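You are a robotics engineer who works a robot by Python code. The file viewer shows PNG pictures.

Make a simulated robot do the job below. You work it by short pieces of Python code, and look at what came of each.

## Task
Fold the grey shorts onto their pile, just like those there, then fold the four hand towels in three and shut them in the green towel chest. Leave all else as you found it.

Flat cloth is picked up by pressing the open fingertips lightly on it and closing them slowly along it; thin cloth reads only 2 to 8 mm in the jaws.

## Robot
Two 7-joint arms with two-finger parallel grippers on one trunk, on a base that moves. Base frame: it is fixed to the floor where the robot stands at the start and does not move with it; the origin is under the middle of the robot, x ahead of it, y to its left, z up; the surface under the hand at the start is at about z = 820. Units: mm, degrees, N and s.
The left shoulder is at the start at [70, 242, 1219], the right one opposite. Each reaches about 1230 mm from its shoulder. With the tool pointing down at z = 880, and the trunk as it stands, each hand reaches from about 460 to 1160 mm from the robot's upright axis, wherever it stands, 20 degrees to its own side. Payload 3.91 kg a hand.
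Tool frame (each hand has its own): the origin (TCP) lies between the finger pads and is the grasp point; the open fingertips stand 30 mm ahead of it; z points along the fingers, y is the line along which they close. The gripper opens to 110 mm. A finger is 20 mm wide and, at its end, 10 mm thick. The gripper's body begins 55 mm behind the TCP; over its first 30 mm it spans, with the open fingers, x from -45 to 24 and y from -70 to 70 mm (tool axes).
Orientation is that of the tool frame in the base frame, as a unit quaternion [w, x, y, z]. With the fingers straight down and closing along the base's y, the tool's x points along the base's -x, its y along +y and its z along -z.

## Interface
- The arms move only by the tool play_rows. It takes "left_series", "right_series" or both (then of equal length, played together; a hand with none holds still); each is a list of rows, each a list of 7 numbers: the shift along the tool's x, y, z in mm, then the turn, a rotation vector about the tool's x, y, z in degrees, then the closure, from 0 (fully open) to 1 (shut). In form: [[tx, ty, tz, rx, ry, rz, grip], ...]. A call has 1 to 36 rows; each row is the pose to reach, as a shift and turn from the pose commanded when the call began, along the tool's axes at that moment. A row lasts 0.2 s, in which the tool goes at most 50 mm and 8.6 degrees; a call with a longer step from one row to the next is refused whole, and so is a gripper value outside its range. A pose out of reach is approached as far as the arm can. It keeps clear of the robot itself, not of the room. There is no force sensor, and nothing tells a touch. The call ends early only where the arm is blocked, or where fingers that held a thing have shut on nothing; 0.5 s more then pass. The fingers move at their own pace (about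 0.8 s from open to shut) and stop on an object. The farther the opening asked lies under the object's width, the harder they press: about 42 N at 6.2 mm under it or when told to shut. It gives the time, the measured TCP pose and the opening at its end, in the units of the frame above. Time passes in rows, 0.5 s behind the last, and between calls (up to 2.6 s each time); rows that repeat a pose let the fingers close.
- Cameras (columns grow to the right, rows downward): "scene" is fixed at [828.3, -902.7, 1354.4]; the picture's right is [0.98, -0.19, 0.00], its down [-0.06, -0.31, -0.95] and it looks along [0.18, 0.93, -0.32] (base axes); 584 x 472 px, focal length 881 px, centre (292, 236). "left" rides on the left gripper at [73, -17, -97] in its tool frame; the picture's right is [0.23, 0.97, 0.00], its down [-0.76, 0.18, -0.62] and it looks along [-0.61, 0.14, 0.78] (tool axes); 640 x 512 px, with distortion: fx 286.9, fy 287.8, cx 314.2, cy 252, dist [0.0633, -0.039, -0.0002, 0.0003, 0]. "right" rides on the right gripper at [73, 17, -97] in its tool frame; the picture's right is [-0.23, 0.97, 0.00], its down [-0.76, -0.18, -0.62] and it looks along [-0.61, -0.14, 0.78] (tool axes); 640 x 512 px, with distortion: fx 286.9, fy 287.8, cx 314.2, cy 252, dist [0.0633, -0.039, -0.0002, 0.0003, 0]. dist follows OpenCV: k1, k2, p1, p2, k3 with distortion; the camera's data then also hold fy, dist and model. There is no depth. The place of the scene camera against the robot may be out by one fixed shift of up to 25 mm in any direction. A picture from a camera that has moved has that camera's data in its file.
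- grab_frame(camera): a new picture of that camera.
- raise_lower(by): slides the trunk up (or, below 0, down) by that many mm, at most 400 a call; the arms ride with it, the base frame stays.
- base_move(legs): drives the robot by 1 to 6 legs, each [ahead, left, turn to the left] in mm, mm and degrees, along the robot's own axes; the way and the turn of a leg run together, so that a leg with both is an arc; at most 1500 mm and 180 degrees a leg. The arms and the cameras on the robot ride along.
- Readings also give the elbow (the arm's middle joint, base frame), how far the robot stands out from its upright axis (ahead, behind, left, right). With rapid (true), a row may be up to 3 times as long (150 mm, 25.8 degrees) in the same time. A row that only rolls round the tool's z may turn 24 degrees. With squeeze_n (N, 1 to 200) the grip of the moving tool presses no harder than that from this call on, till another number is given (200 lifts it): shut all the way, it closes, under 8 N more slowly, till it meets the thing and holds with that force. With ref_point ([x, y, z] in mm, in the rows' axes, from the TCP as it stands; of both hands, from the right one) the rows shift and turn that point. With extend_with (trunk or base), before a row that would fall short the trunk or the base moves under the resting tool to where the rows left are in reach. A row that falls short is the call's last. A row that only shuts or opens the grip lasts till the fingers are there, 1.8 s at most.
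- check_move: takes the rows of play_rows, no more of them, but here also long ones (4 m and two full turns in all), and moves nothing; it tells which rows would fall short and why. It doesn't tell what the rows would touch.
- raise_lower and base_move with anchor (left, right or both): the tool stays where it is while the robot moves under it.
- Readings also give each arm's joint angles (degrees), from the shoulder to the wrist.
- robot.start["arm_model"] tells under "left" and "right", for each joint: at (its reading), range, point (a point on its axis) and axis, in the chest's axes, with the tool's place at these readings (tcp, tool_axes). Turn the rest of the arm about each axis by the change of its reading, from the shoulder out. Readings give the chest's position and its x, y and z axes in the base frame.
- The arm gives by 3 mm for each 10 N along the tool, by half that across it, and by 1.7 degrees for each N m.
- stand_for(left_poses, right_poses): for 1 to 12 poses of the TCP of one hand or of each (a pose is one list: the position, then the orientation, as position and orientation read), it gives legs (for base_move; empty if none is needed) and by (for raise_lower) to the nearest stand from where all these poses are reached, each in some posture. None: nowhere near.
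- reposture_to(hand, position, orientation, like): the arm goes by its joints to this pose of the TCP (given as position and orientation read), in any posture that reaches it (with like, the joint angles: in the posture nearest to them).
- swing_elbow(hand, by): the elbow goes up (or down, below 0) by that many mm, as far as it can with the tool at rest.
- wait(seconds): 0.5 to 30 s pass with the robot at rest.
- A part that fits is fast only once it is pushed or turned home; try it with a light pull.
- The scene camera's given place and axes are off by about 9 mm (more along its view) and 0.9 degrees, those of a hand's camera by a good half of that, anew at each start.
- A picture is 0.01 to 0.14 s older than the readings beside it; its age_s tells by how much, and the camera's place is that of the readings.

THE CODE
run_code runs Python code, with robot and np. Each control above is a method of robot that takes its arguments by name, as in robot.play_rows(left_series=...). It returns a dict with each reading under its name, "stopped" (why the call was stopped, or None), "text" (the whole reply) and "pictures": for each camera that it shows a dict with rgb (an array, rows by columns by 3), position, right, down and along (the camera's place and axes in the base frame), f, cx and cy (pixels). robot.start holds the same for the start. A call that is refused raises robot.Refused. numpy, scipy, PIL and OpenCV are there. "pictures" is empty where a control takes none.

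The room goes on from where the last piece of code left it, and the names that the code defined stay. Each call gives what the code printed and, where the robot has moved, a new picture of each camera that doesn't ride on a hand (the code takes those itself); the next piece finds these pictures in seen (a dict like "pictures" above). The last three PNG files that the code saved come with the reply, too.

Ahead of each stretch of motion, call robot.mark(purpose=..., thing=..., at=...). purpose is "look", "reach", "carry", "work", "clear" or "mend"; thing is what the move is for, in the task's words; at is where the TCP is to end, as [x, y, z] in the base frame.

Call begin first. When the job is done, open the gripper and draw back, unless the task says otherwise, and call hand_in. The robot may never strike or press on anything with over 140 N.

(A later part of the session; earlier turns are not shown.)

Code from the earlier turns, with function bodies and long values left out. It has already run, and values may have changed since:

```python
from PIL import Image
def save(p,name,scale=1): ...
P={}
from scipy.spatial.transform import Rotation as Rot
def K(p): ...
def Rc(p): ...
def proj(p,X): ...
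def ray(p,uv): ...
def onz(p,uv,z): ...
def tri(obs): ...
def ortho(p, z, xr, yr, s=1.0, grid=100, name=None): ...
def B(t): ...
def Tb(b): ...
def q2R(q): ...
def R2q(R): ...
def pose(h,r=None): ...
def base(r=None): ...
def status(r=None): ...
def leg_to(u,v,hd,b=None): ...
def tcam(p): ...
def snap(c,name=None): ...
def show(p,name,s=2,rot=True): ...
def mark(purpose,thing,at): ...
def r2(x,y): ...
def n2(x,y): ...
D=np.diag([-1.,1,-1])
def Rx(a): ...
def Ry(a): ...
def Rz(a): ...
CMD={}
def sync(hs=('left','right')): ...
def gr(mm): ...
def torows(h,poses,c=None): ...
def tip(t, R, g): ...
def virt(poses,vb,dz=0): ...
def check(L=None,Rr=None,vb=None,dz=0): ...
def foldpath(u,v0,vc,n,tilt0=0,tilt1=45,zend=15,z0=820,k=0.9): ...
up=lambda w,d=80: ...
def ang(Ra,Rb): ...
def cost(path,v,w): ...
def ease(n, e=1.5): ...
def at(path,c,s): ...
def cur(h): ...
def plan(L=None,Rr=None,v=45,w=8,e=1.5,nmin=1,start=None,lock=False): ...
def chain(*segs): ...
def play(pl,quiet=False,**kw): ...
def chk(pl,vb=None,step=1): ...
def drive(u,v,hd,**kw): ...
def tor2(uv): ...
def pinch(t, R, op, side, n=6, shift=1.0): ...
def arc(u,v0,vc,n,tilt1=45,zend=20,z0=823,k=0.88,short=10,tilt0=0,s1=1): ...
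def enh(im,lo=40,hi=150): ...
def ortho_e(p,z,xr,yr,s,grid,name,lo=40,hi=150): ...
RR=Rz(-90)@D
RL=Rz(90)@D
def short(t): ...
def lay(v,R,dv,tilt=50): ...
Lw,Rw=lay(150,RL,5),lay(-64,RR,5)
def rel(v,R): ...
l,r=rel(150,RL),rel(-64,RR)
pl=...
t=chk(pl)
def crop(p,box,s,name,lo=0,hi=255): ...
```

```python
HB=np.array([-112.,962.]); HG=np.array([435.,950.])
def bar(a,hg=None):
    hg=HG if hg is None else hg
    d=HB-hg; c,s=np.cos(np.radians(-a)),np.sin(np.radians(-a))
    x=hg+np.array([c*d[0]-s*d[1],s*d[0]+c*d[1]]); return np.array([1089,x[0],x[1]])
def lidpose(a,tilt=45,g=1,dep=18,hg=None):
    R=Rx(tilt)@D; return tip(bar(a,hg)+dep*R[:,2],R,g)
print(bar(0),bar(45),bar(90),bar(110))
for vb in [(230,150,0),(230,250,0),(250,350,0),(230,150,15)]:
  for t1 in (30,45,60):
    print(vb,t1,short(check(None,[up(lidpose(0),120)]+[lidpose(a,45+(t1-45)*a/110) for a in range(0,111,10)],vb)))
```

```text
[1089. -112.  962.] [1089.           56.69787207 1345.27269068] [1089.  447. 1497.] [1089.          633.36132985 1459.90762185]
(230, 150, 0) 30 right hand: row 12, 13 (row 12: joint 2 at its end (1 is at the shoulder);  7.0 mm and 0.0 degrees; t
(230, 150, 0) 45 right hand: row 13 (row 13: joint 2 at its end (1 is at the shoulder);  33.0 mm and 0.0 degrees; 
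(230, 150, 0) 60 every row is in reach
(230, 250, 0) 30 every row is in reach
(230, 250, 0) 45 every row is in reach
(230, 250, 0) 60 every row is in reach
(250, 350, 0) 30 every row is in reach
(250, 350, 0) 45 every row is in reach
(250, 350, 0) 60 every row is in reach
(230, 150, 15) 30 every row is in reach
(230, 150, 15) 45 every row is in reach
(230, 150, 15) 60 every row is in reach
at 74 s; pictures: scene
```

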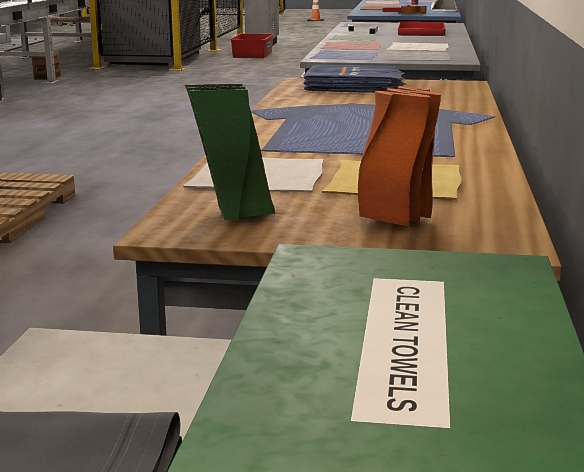

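```python
mark('reach','green towel chest',lidpose(0)[0])
drive(230,230,0)
R45=Rx(45)@D; g=gr(38)
pre=tip(bar(0)-55*R45[:,2],R45,g)
pl=plan(L=[tip([740,560,1090],Rz(-15)@D,gr(60))],Rr=[tip([1040,-130,1080],Rx(35)@D,g),pre],v=42)
t=chk(pl);print(t,len(pl['left']))
if t.startswith('every'):
    play(pl)
    a=snap('left','l18'); show(a,'a'); b=snap('right','r18'); show(b,'b')
    print(tor2(proj(b,[[1029,-112,962],[1149,-112,962],[1029,-75,962],[1149,-75,962]])))
```

```text
t 76.9 stopped None base [ 2.325e+02  2.313e+02 -1.000e-01] trunk [-666.0, 274.0]
  left [ 849.6  413.1 1130.8] z [ 0. -0. -1.] y [-0.35  0.94 -0.01] open 58.2 elbow [ 639.  873. 1349.] q [111.8, 51.5, -102.6, 124.2, -76.8, 85.9, -88.8]
  right [ 861.2   92.5 1131.1] z [ 0.  0. -1.] y [0.34 0.94 0.01] open 58.3 elbow [ 672. -373. 1376.] q [114.0, 45.5, -105.4, 121.8, -75.3, 82.8, -87.0]
every row is in reach 11
t 80.2 stopped None base [ 2.323e+02  2.310e+02 -1.000e-01] trunk [-666.0, 274.0]
  left [ 741.6  559.8 1119.1] z [-0. -0. -1.] y [ 0.26  0.97 -0.  ] open 58.2 elbow [ 466.  984. 1284.] q [113.0, 74.5, -101.9, 137.0, -78.6, 92.4, -133.0]
  right [1090.3 -172.1 1020.6] z [-0.    0.71 -0.71] y [0.   0.71 0.71] open 37.3 elbow [ 606. -458. 1208.] q [88.0, 59.2, -93.3, 81.2, -46.6, 70.6, -167.8]
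[[703. 918.]
 [615. 549.]
 [609. 953.]
 [556. 597.]]
at 80 s; pictures: scene, a.png, b.png
```

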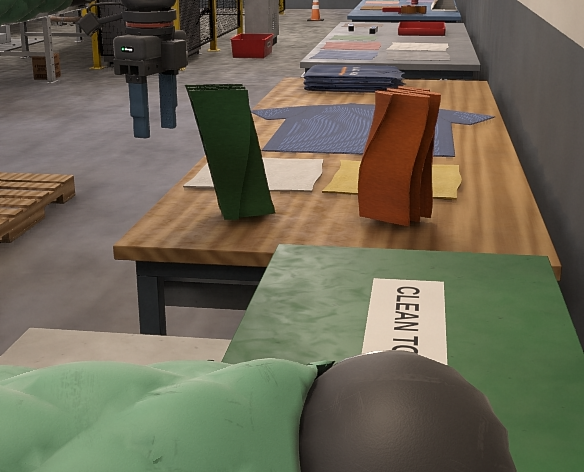

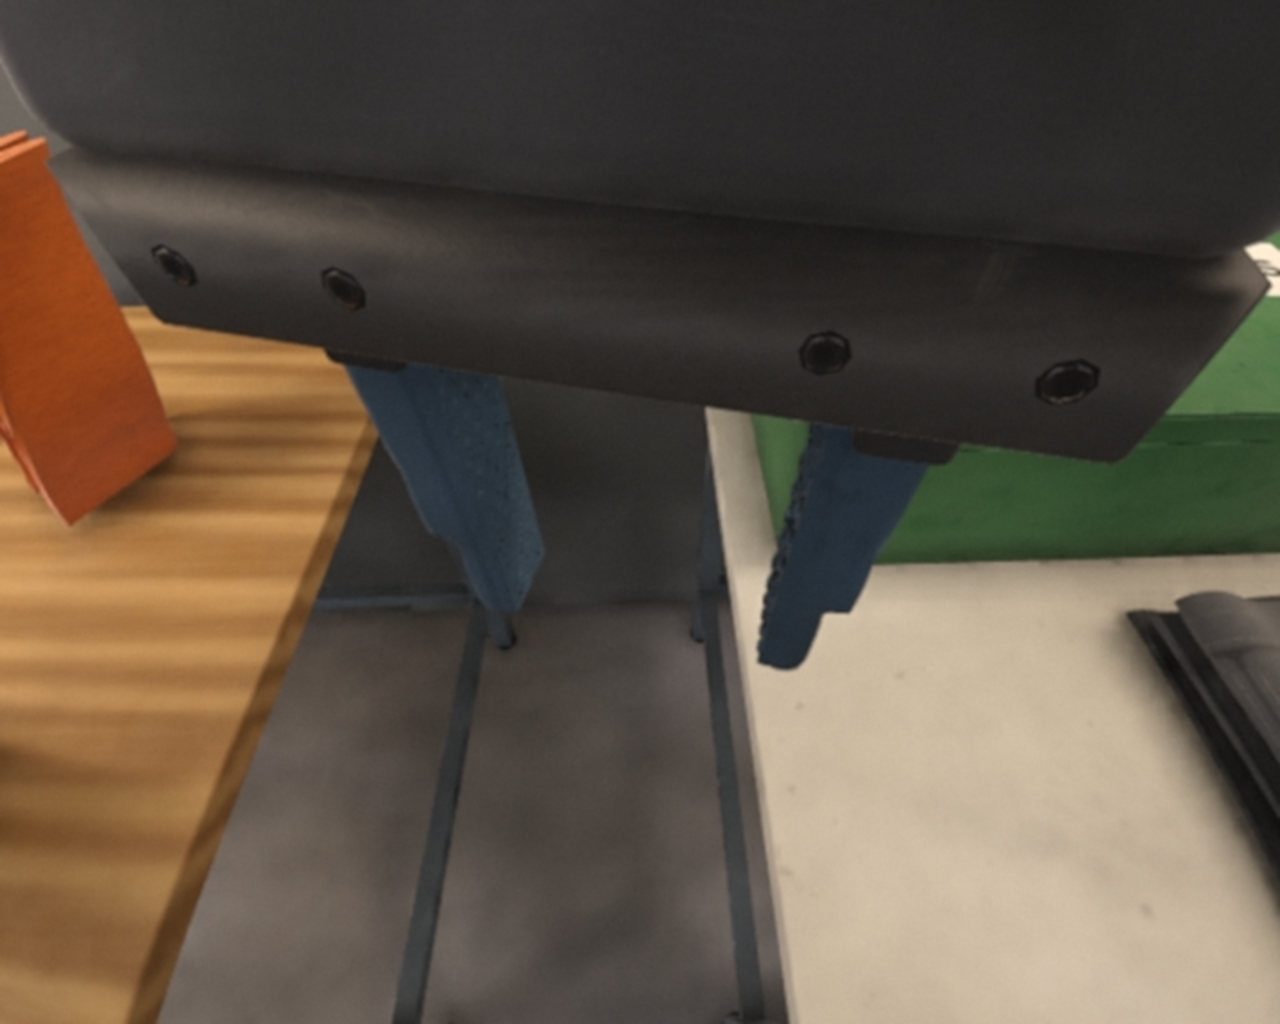

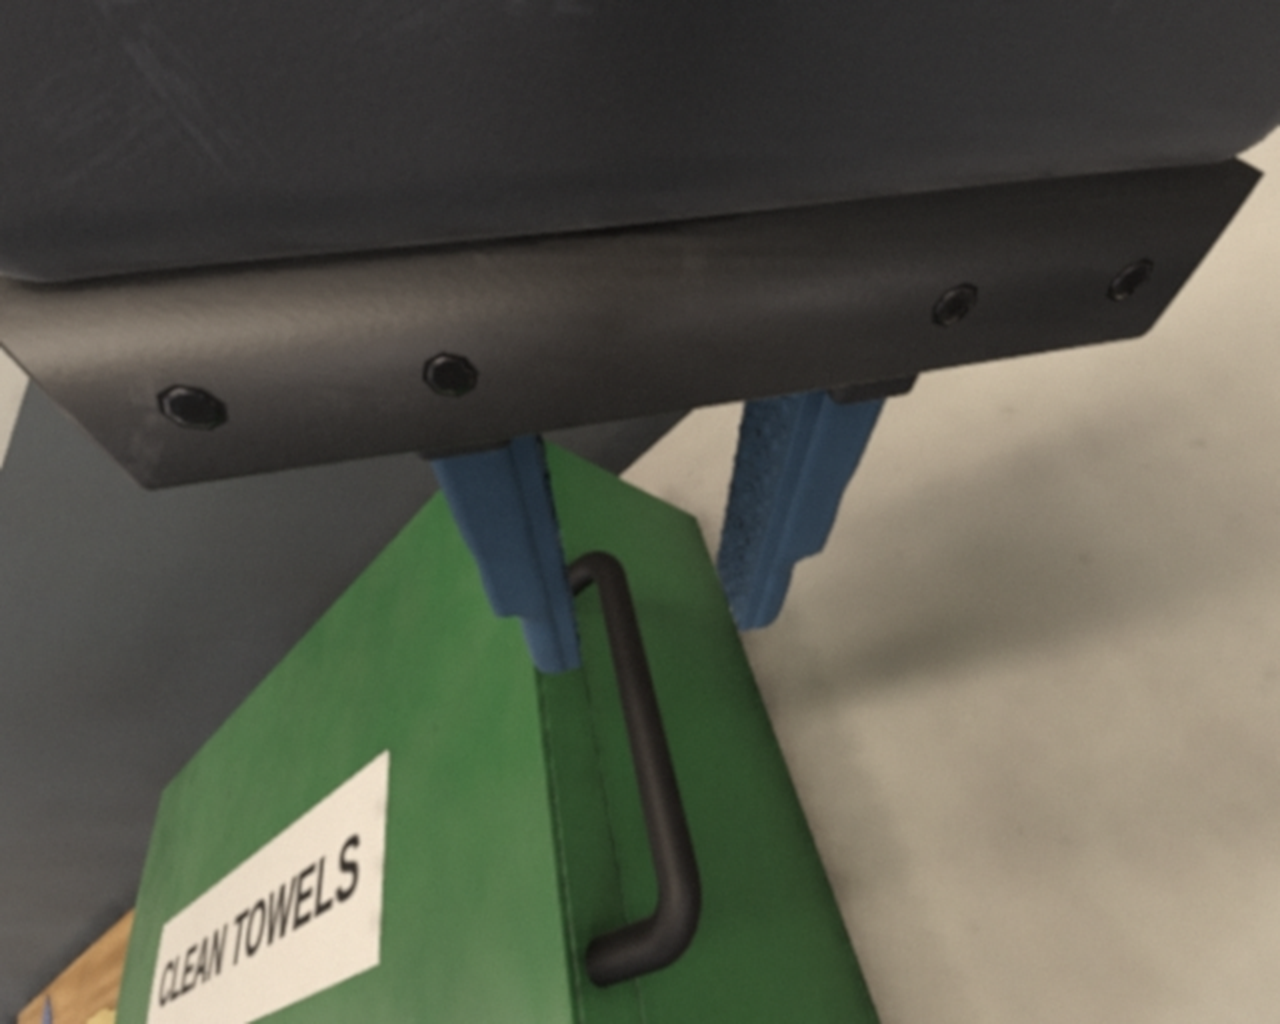

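```python
print(tri([(P['l2'],r2(226,494)),(P['l7'],r2(30,396)),(P['r18'],r2(597,963))]))
HB=np.array([-110.5,963.])
g=gr(38)
pl=chain(dict(Rr=[lidpose(0,g=g)],v=22),dict(Rr=[lidpose(0,g=1)],nmin=3,e=0))
pl['right']+=[pl['right'][-1]]
t=chk(pl);print(t)
play(pl,squeeze_n=20)
b=snap('right','r19'); show(b,'a')
mark('work','green towel chest',lidpose(100)[0])
play(plan(Rr=[lidpose(a) for a in (2,4,6,8)],v=15))
b=snap('right','r20'); show(b,'b')
```

```text
(array([1028.1,  -73.3,  961.6]), [array([ 1.3, -0.4]), array([1.1, 1.5]), array([-4.8,  2.5])])
every row is in reach
t 83.8 stopped None base [ 2.323e+02  2.311e+02 -1.000e-01] trunk [-666.0, 274.0]
  left [ 741.3  560.5 1119. ] z [-0. -0. -1.] y [ 0.26  0.97 -0.  ] open 58.2 elbow [ 466.  984. 1285.] q [112.8, 74.5, -102.0, 137.0, -78.8, 92.3, -133.0]
  right [1090.  -117.1  971.7] z [-0.    0.71 -0.7 ] y [-0.    0.7   0.71] open 11.9 elbow [ 626. -444. 1190.] q [84.8, 56.5, -94.1, 83.3, -47.7, 64.5, -167.1]
t 85.6 stopped None base [ 2.323e+02  2.310e+02 -1.000e-01] trunk [-666.0, 274.0]
  left [ 741.5  560.1 1119.1] z [-0. -0. -1.] y [ 0.26  0.97 -0.  ] open 58.2 elbow [ 466.  984. 1285.] q [112.8, 74.6, -102.0, 137.1, -78.9, 92.2, -133.0]
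  right [1090.  -110.9 1046.1] z [-0.    0.71 -0.71] y [-0.    0.71  0.71] open 11.9 elbow [ 623. -447. 1219.] q [89.6, 57.1, -93.1, 85.1, -47.8, 67.8, -162.3]
at 86 s; pictures: scene, a.png, b.png
```

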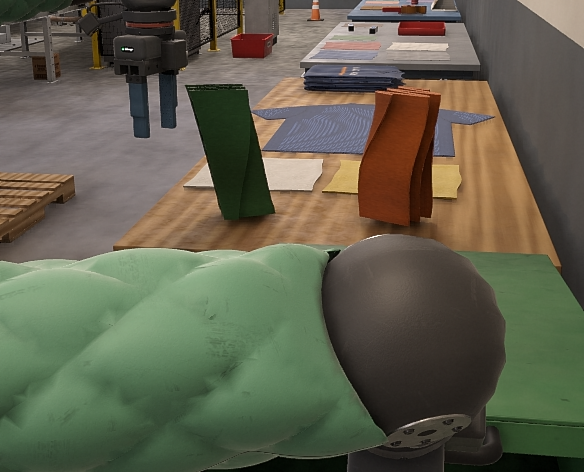

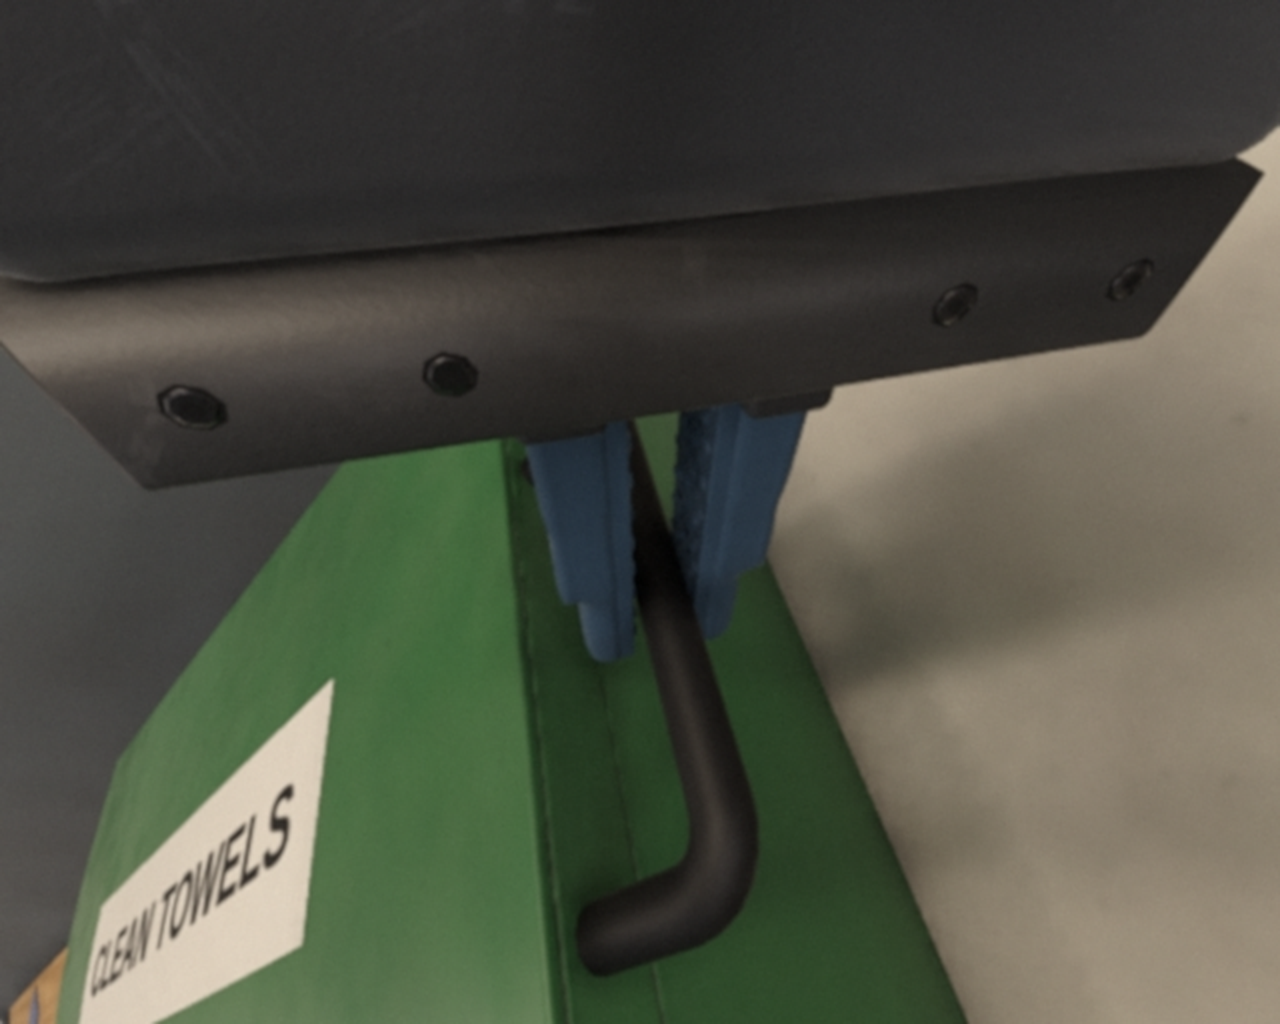

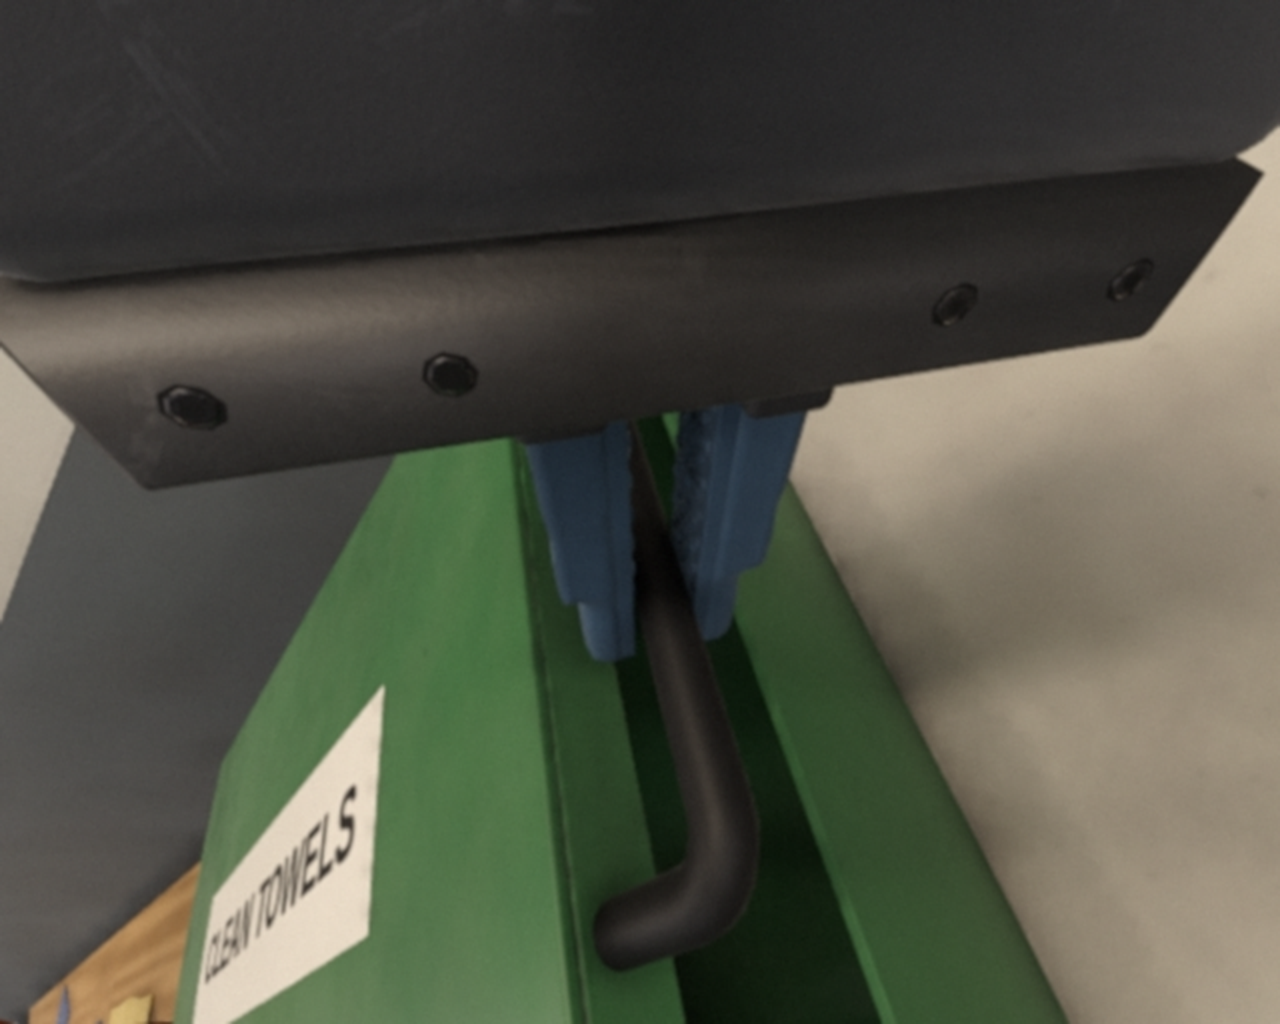

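```python
def strain(a):
    d=pose('right')[0]-CMD['right'][0]; r=bar(a)[1:]-HG; r/=np.linalg.norm(r)
    print('angle',a,'off',np.round(d,1),'radial',round(d[1:]@r,1),'tangential',round(d[1]*r[1]-d[2]*r[0],1))
strain(8)
play(plan(Rr=[lidpose(a) for a in range(10,51,2)],v=35)); strain(50)
b=snap('right','r21'); show(b,'b'); a=snap('left','l21'); show(a,'a')
```

```text
angle 8 off [ 1.   0.9 -1.2] radial -1.1 tangential -1.0
t 88.7 stopped None base [ 2.323e+02  2.310e+02 -1.000e-01] trunk [-666.0, 274.0]
  left [ 741.5  560.2 1118.7] z [-0. -0. -1.] y [ 0.26  0.97 -0.  ] open 58.2 elbow [ 466.  984. 1285.] q [113.5, 74.5, -102.5, 137.0, -78.6, 92.2, -133.0]
  right [1091.    83.4 1388.4] z [-0.    0.71 -0.71] y [0.   0.71 0.71] open 11.9 elbow [ 700. -341. 1378.] q [111.2, 41.1, -89.3, 80.7, -43.5, 75.7, -137.5]
angle 50 off [ 2.  -2.5  3.7] radial 4.4 tangential 0.4
at 89 s; pictures: scene, b.png, a.png
```

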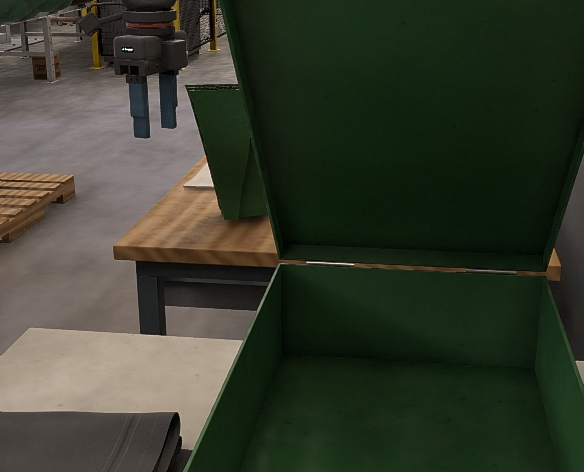

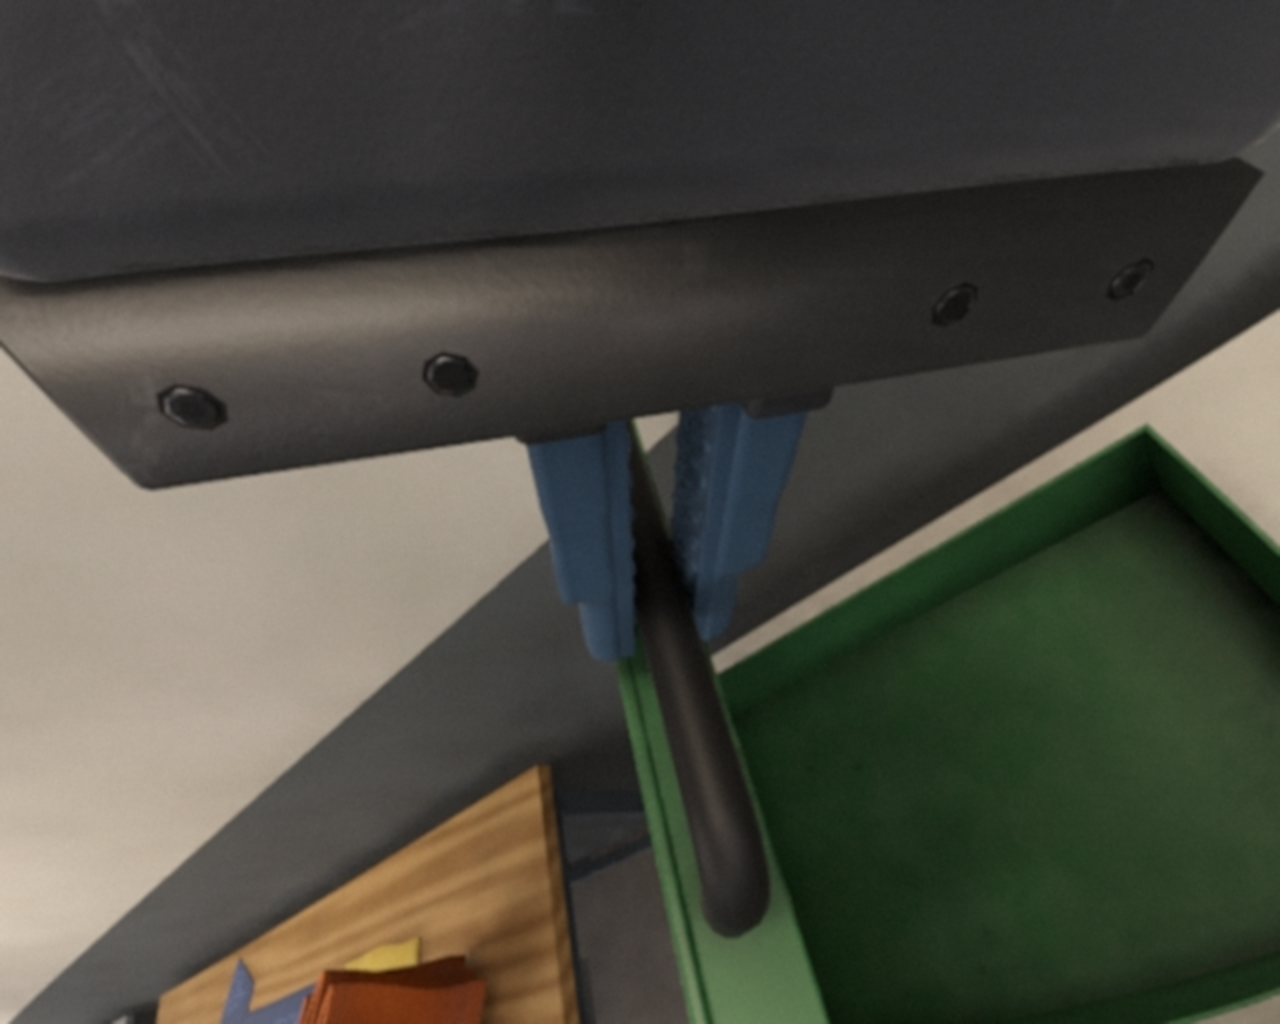

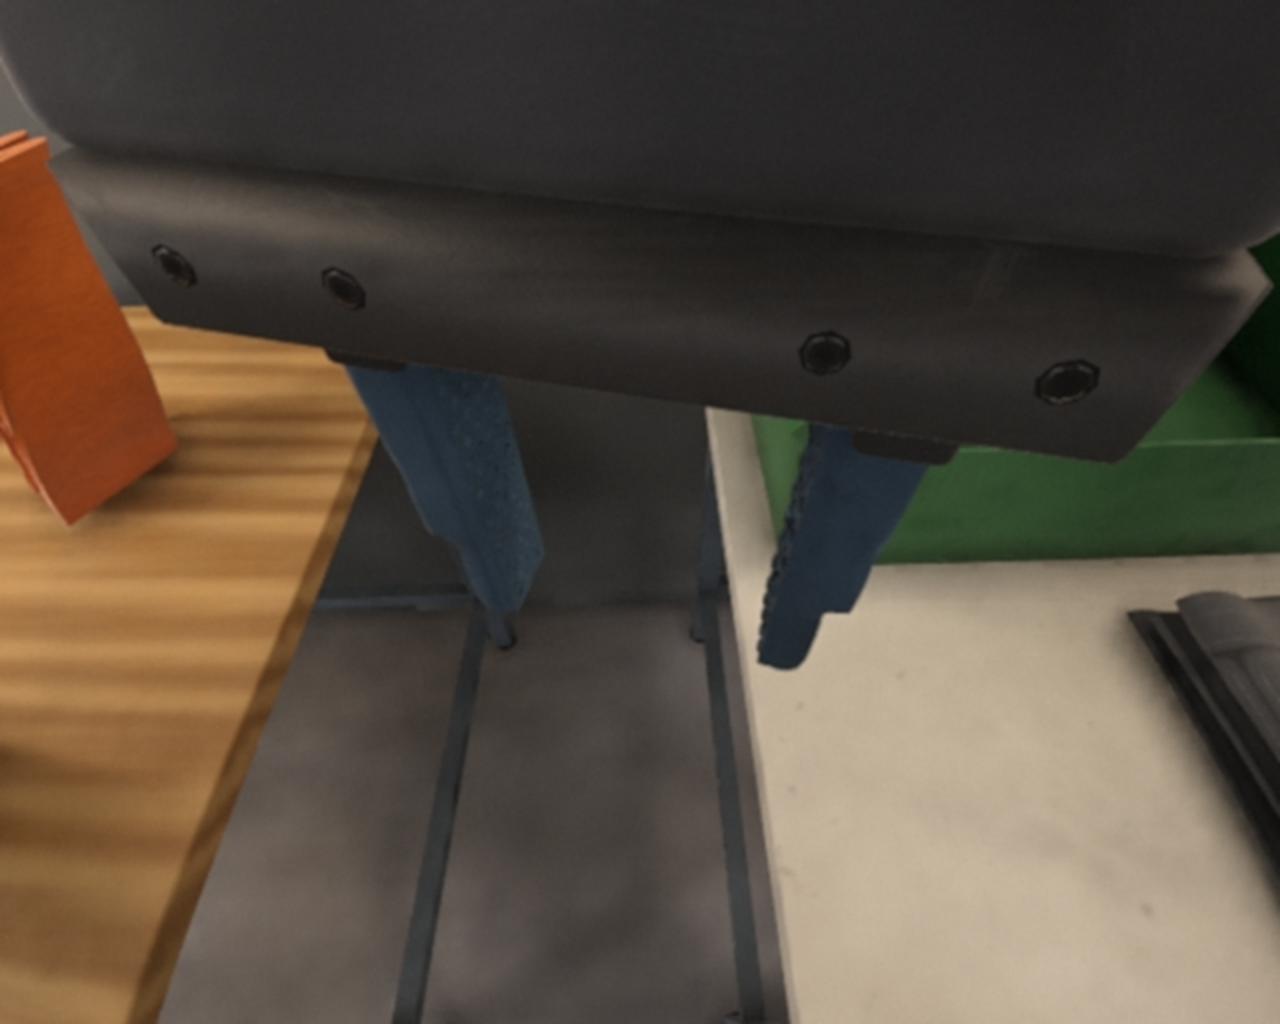

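```python
HG=np.array([438.,954.5])
play(plan(Rr=[lidpose(a) for a in range(52,97,2)],v=35)); strain(96)
b=snap('right','r22'); show(b,'b')
```

```text
t 92.0 stopped None base [ 2.323e+02  2.310e+02 -1.000e-01] trunk [-666.0, 274.0]
  left [ 741.7  560.6 1118.7] z [-0. -0. -1.] y [ 0.26  0.97 -0.  ] open 58.2 elbow [ 470.  982. 1287.] q [113.7, 74.0, -102.4, 137.2, -78.4, 92.3, -132.3]
  right [1092.5  495.7 1512.3] z [ 0.    0.71 -0.71] y [0.01 0.71 0.71] open 11.9 elbow [ 774.   -4. 1480.] q [118.5, 3.0, -88.5, 53.0, -42.5, 71.2, -125.6]
angle 96 off [3.5 0.4 4.7] radial 4.7 tangential -0.2
at 92 s; pictures: scene, b.png
```

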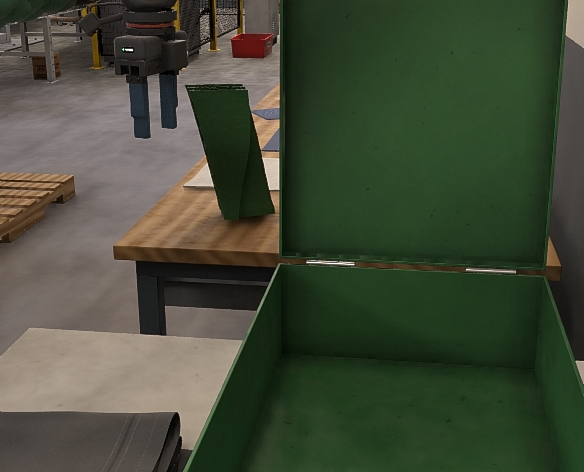

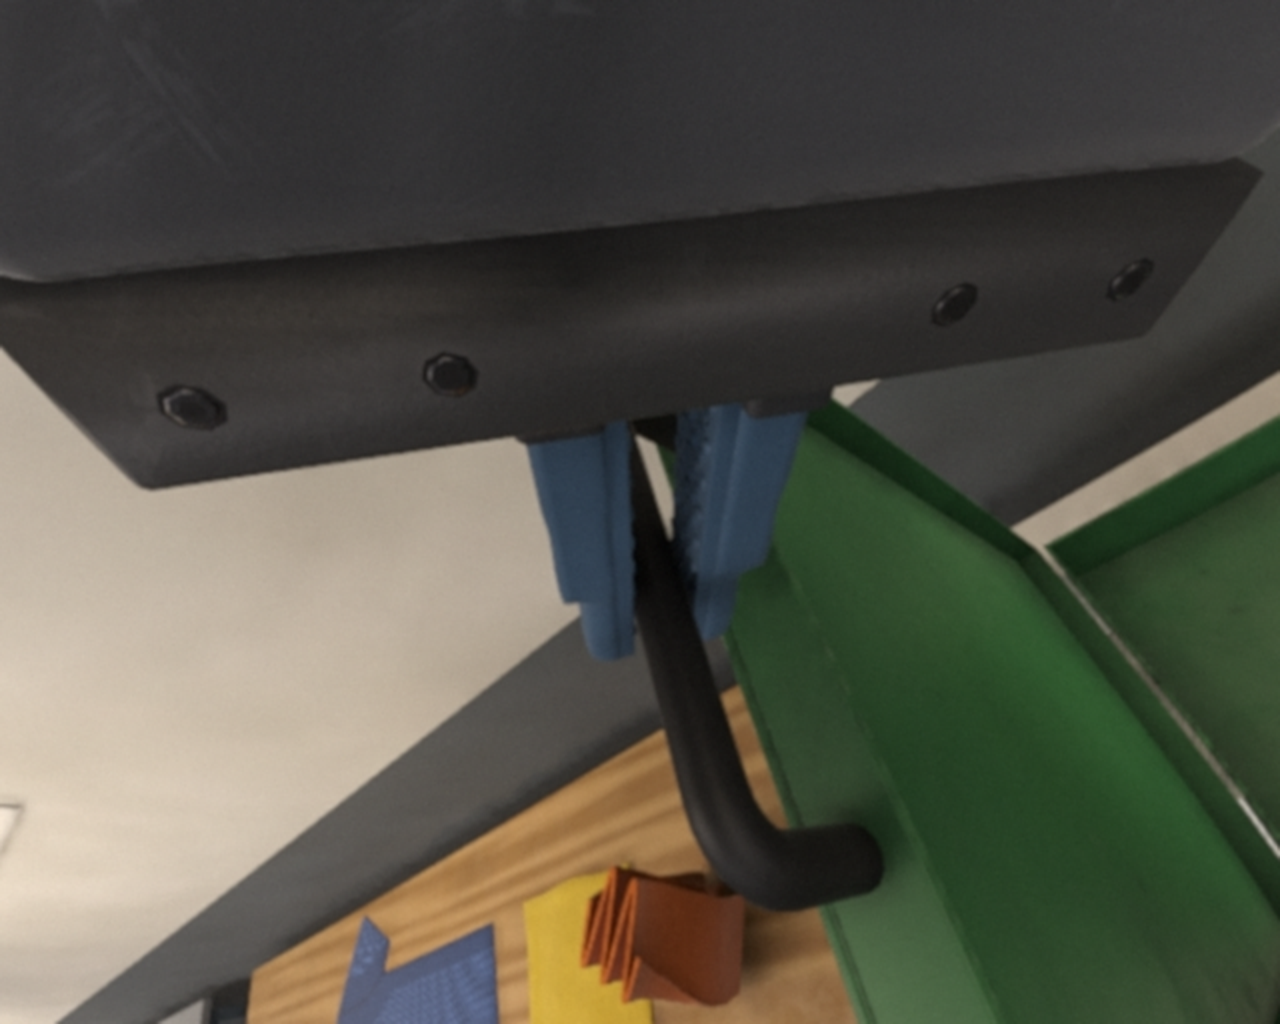

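```python
HG=np.array([439.,958.5])
def lp(a,g): 
    p=lidpose(a,g=g); p[0][0]=1091; return p
play(plan(Rr=[lp(96,gr(30))],nmin=4,e=0)); strain(96)
b=snap('right','r23'); show(b,'b')
```

```text
t 93.9 stopped None base [ 2.323e+02  2.310e+02 -1.000e-01] trunk [-666.0, 274.0]
  left [ 741.5  561.  1118.8] z [-0. -0. -1.] y [ 0.26  0.97 -0.  ] open 58.2 elbow [ 469.  983. 1287.] q [113.6, 74.0, -102.4, 137.2, -78.5, 92.3, -132.5]
  right [1092.9  491.9 1512. ] z [-0.    0.71 -0.7 ] y [0.01 0.7  0.71] open 30.2 elbow [ 775.   -7. 1478.] q [118.2, 3.3, -88.2, 53.0, -42.5, 71.6, -125.9]
angle 96 off [ 1.9 -0.5 -1. ] radial -1.1 tangential -0.4
at 94 s; pictures: scene, b.png
```

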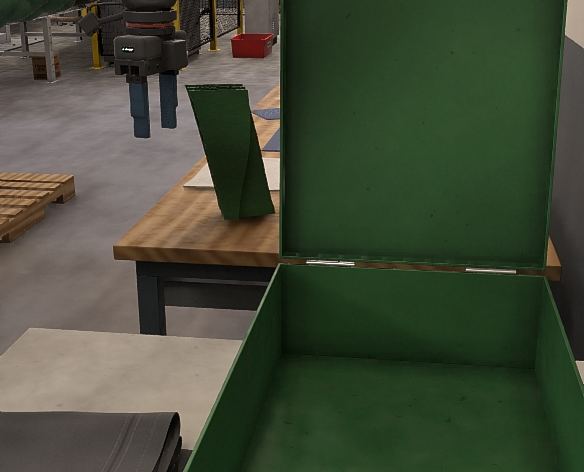

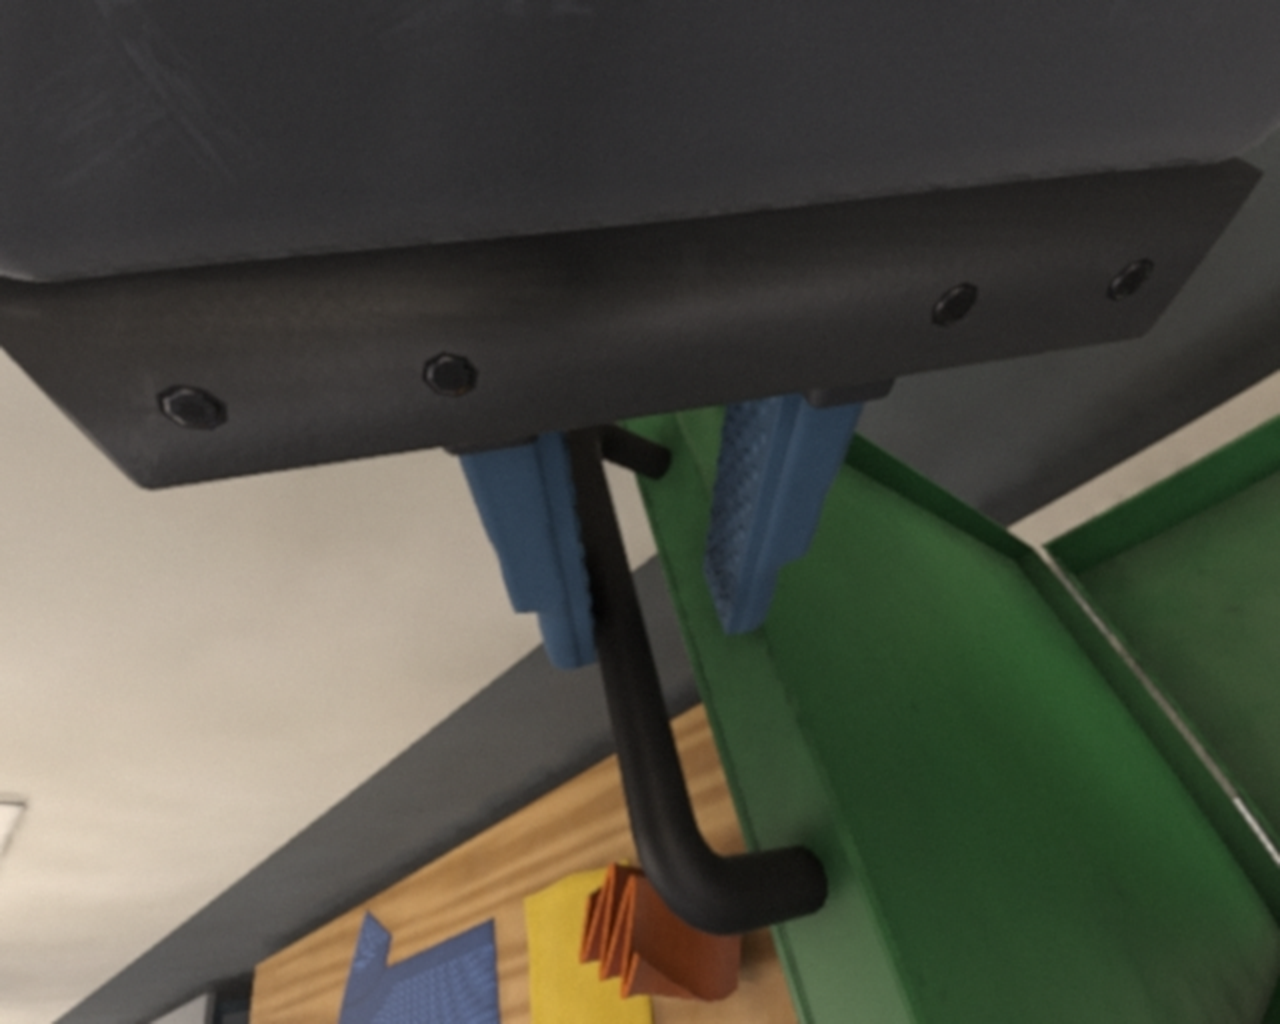

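```python
HG=np.array([439.,956.5])
play(plan(Rr=[lp(97.5,gr(30)),lp(99.5,gr(30))],v=14)); strain(99.5)
b=snap('right','r24'); show(b,'b')
```

```text
t 95.1 stopped None base [ 2.323e+02  2.310e+02 -1.000e-01] trunk [-666.0, 274.0]
  left [ 741.3  560.7 1118.8] z [-0. -0. -1.] y [ 0.26  0.97 -0.  ] open 58.2 elbow [ 471.  982. 1287.] q [113.6, 73.9, -102.4, 137.1, -78.5, 92.3, -132.4]
  right [1092.4  526.6 1507.2] z [-0.    0.71 -0.71] y [0.   0.71 0.71] open 30.7 elbow [ 774.   28. 1475.] q [117.9, -0.4, -88.0, 49.3, -43.2, 71.7, -126.1]
angle 99.5 off [ 1.4 -1.1  1.3] radial 1.1 tangential -1.3
at 95 s; pictures: scene, b.png
```

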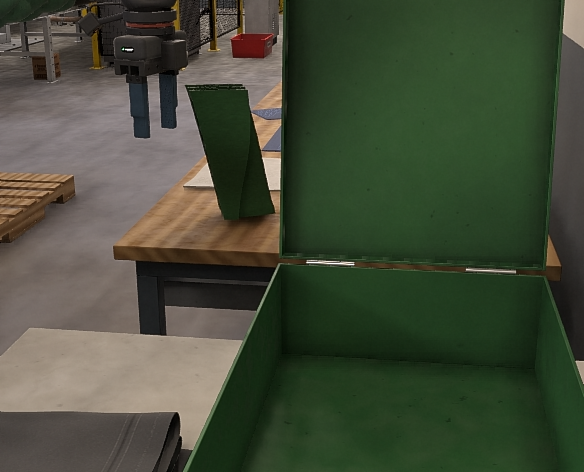

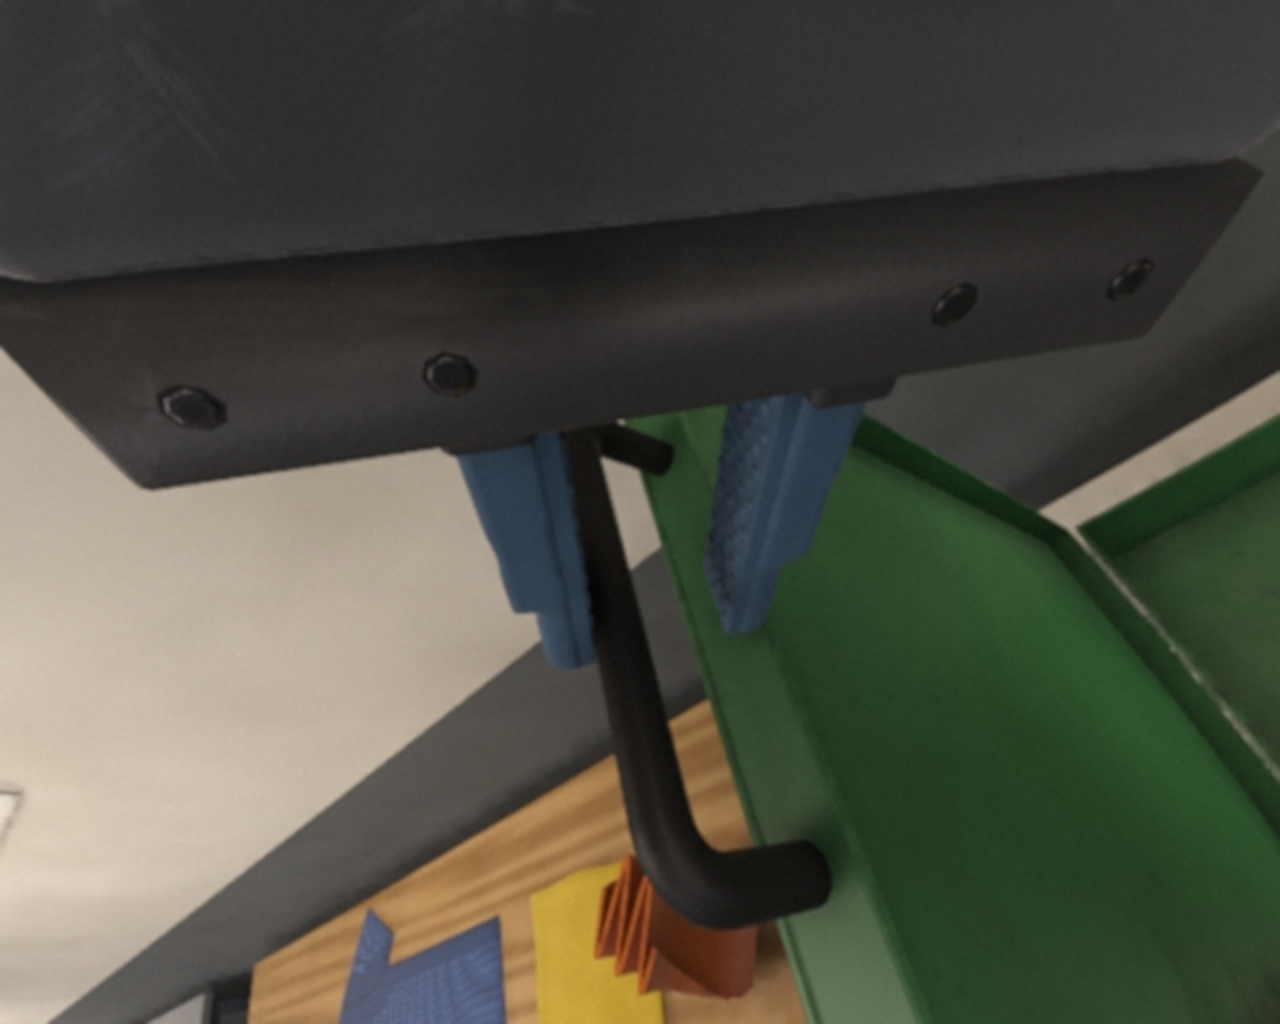

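```python
HG=np.array([439.,957.5])
play(plan(Rr=[lp(101,gr(30)),lp(103,gr(30))],v=14),quiet=True); strain(103)
b=snap('right','r25'); show(b,'b',1)
```

```text
angle 103 off [ 1.9 -2.9  1.6] radial 0.9 tangential -3.2
at 96 s; pictures: scene, b.png
```

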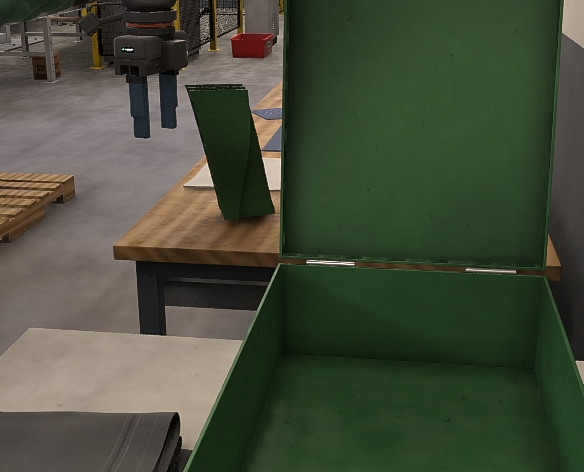

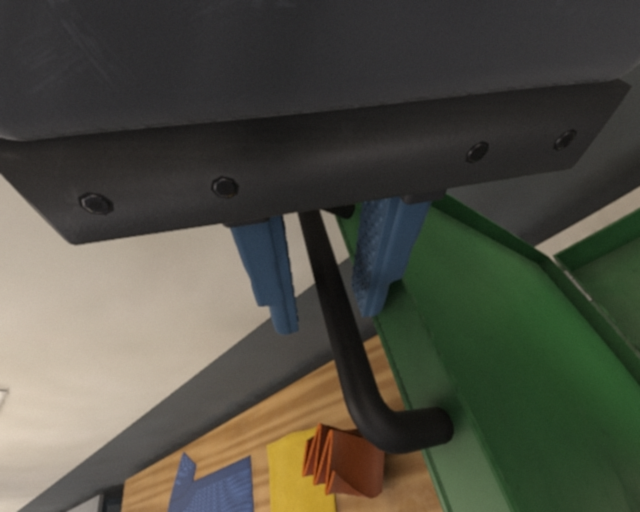

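```python
p0,R0_=CMD['right']
BARSTOP=lp(102.3,gr(30))
pl=plan(Rr=[(p0+[0,-20,6],R0_,gr(34)),(p0+[0,-75,58],R0_,gr(34)),tip([1000,250,1430],Rx(35)@D,gr(34)),tip([830,0,1160],D,gr(32))],v=45)
t=chk(pl);print(t,len(pl['right']))
if t.startswith('every'):
    mark('clear','green towel chest',pl['right'][-1][0])
    play(pl,squeeze_n=200)
print('teal far-left',onz(P['r8'],[r2(556,588)],822),onz(P['r2'],[r2(619,796)],822),'near-left',onz(P['r8'],[r2(974,504)],822),onz(P['r14'],[r2(983,465)],822),'far-right',onz(P['r2'],[r2(1131,572)],822),onz(P['r7'],[r2(1232,498)],822))
print('red near-left',onz(P['r2'],[r2(582,704)],822),onz(P['r14'],[r2(522,558)],822),'far-left',onz(P['r14'],[r2(42,629)],822),onz(P['l7'],[r2(1220,556)],822),'near-right',onz(P['r2'],[r2(1080,535)],822))
```

```text
every row is in reach 19
t 101.2 stopped None base [ 2.323e+02  2.310e+02 -1.000e-01] trunk [-666.0, 274.0]
  left [ 741.6  560.8 1118.7] z [-0. -0. -1.] y [ 0.26  0.97 -0.  ] open 58.2 elbow [ 467.  984. 1286.] q [113.4, 74.4, -102.6, 136.9, -78.7, 92.1, -133.1]
  right [ 8.3090e+02 -2.0000e-01  1.1895e+03] z [-0.01  0.   -1.  ] y [0. 1. 0.] open 33.7 elbow [ 581. -439. 1401.] q [124.7, 55.6, -110.6, 124.7, -69.5, 86.5, -114.9]
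teal far-left [[ 860.6 -903.3  822. ]] [[ 857.4 -902.7  822. ]] near-left [[ 589.9 -905.5  822. ]] [[ 589.3 -907.3  822. ]] far-right [[  853.4 -1327.6   822. ]] [[  856.1 -1325.    822. ]]
red near-left [[ 919.8 -900.   822. ]] [[ 924.4 -900.7  822. ]] far-left [[1198.6 -913.8  822. ]] [[1194.1 -917.6  822. ]] near-right [[  895.2 -1320.9   822. ]]
at 101 s; pictures: scene
```

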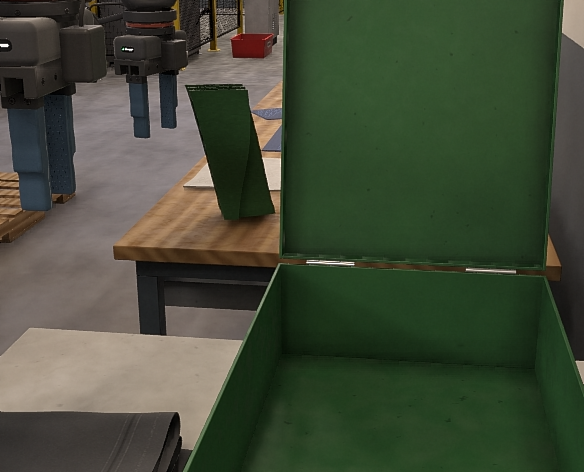

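```python
def tiltto(d,a): # fingers lean back against the direction of travel d
    ax=np.cross([0,0,1],[d[0],d[1],0]); return Rot.from_rotvec(ax/np.linalg.norm(ax)*a,degrees=True).as_matrix()
def gfold(Pt,E,R0,tilt=45,z0=823,ze=837):
    Pt=np.array(Pt,float);E=np.array(E,float); W=np.linalg.norm(E-Pt); d=(E-Pt)/W; r=(W+8)/2
    w=[(.12*r,.2*r,0),(.78*r,.8*r,.05),(r,.88*r,.2),(1.18*r,.76*r,.4),(W-28,ze-z0+12,.9),(W-12,ze-z0+2,1),(W,ze-z0,1)]
    return [tip([*(Pt+d*s),z0+h],tiltto(d,tilt*a)@R0,1) for s,h,a in w]
def seqtest(uf,un,vl,vr,lf=True):
    out=[]
    for u in (uf,un):
        s=[tip([u,vl-20,900],D,.7),tip([u,vl-30,822],D,.7)]+gfold([u,vl-30],[u,vl-244],D)[2::2]+[tip([u,vl-290,880],Rx(40)@D,.7),tip([u,vr+15,900],D,.7),tip([u,vr+30,822],D,.7)]+gfold([u,vr+30],[u,vr+244],D)[2::2]+[tip([u,vr+290,880],Rx(-40)@D,.7)]
        out.append(s)
    return out if lf else out[::-1]
for vb in [(0,-1100,0),(0,-950,-15),(50,-950,-15),(50,-850,-25),(100,-850,-25),(100,-700,-40),(50,-1050,-15)]:
    print(vb,short(check(*seqtest(842,607,-903,-1325),vb)))
for vb in [(240,-1100,0),(240,-950,-15),(240,-1050,-15),(240,-850,-25)]:
    print(vb,short(check(*seqtest(1175,930,-905,-1325),vb)))
```

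```text
(0, -1100, 0) every row is in reach
(0, -950, -15) every row is in reach
(50, -950, -15) every row is in reach
(50, -850, -25) every row is in reach
(100, -850, -25) every row is in reach
(100, -700, -40) every row is in reach
(50, -1050, -15) every row is in reach
(240, -1100, 0) every row is in reach
(240, -950, -15) every row is in reach
(240, -1050, -15) every row is in reach
(240, -850, -25) every row is in reach
at 101 s; pictures: scene
```

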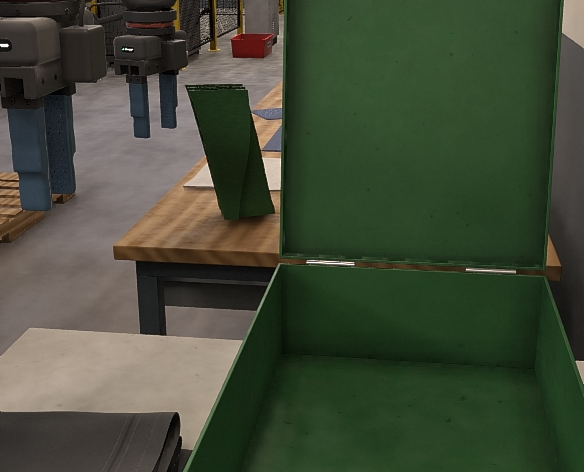

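```python
mark('reach','hand towels',[842,-920,850])
drive(60,-900,-20)
a=snap('left','l26'); b=snap('right','r26'); show(b,'b')
ortho(a,822,(520,1260),(-1400,-780),1.5,50,'a'); ortho(b,822,(520,1260),(-1800,-950),1.4,50,'c');
```

```text
t 107.3 stopped None base [  52.8 -889.2  -20.4] trunk [-667.0, 273.0]
  left [ 650.8 -758.6 1119.6] z [-0.  0. -1.] y [ 0.58  0.81 -0.  ] open 58.2 elbow [ 541. -264. 1286.] q [113.4, 74.4, -102.6, 136.9, -78.7, 92.1, -133.1]
  right [  538.7 -1315.8  1189.2] z [-0.01  0.01 -1.  ] y [0.35 0.94 0.  ] open 33.7 elbow [  151. -1638.  1401.] q [124.7, 55.6, -110.6, 124.8, -69.5, 86.5, -114.9]
at 107 s; pictures: scene, b.png, a.png, c.png
```

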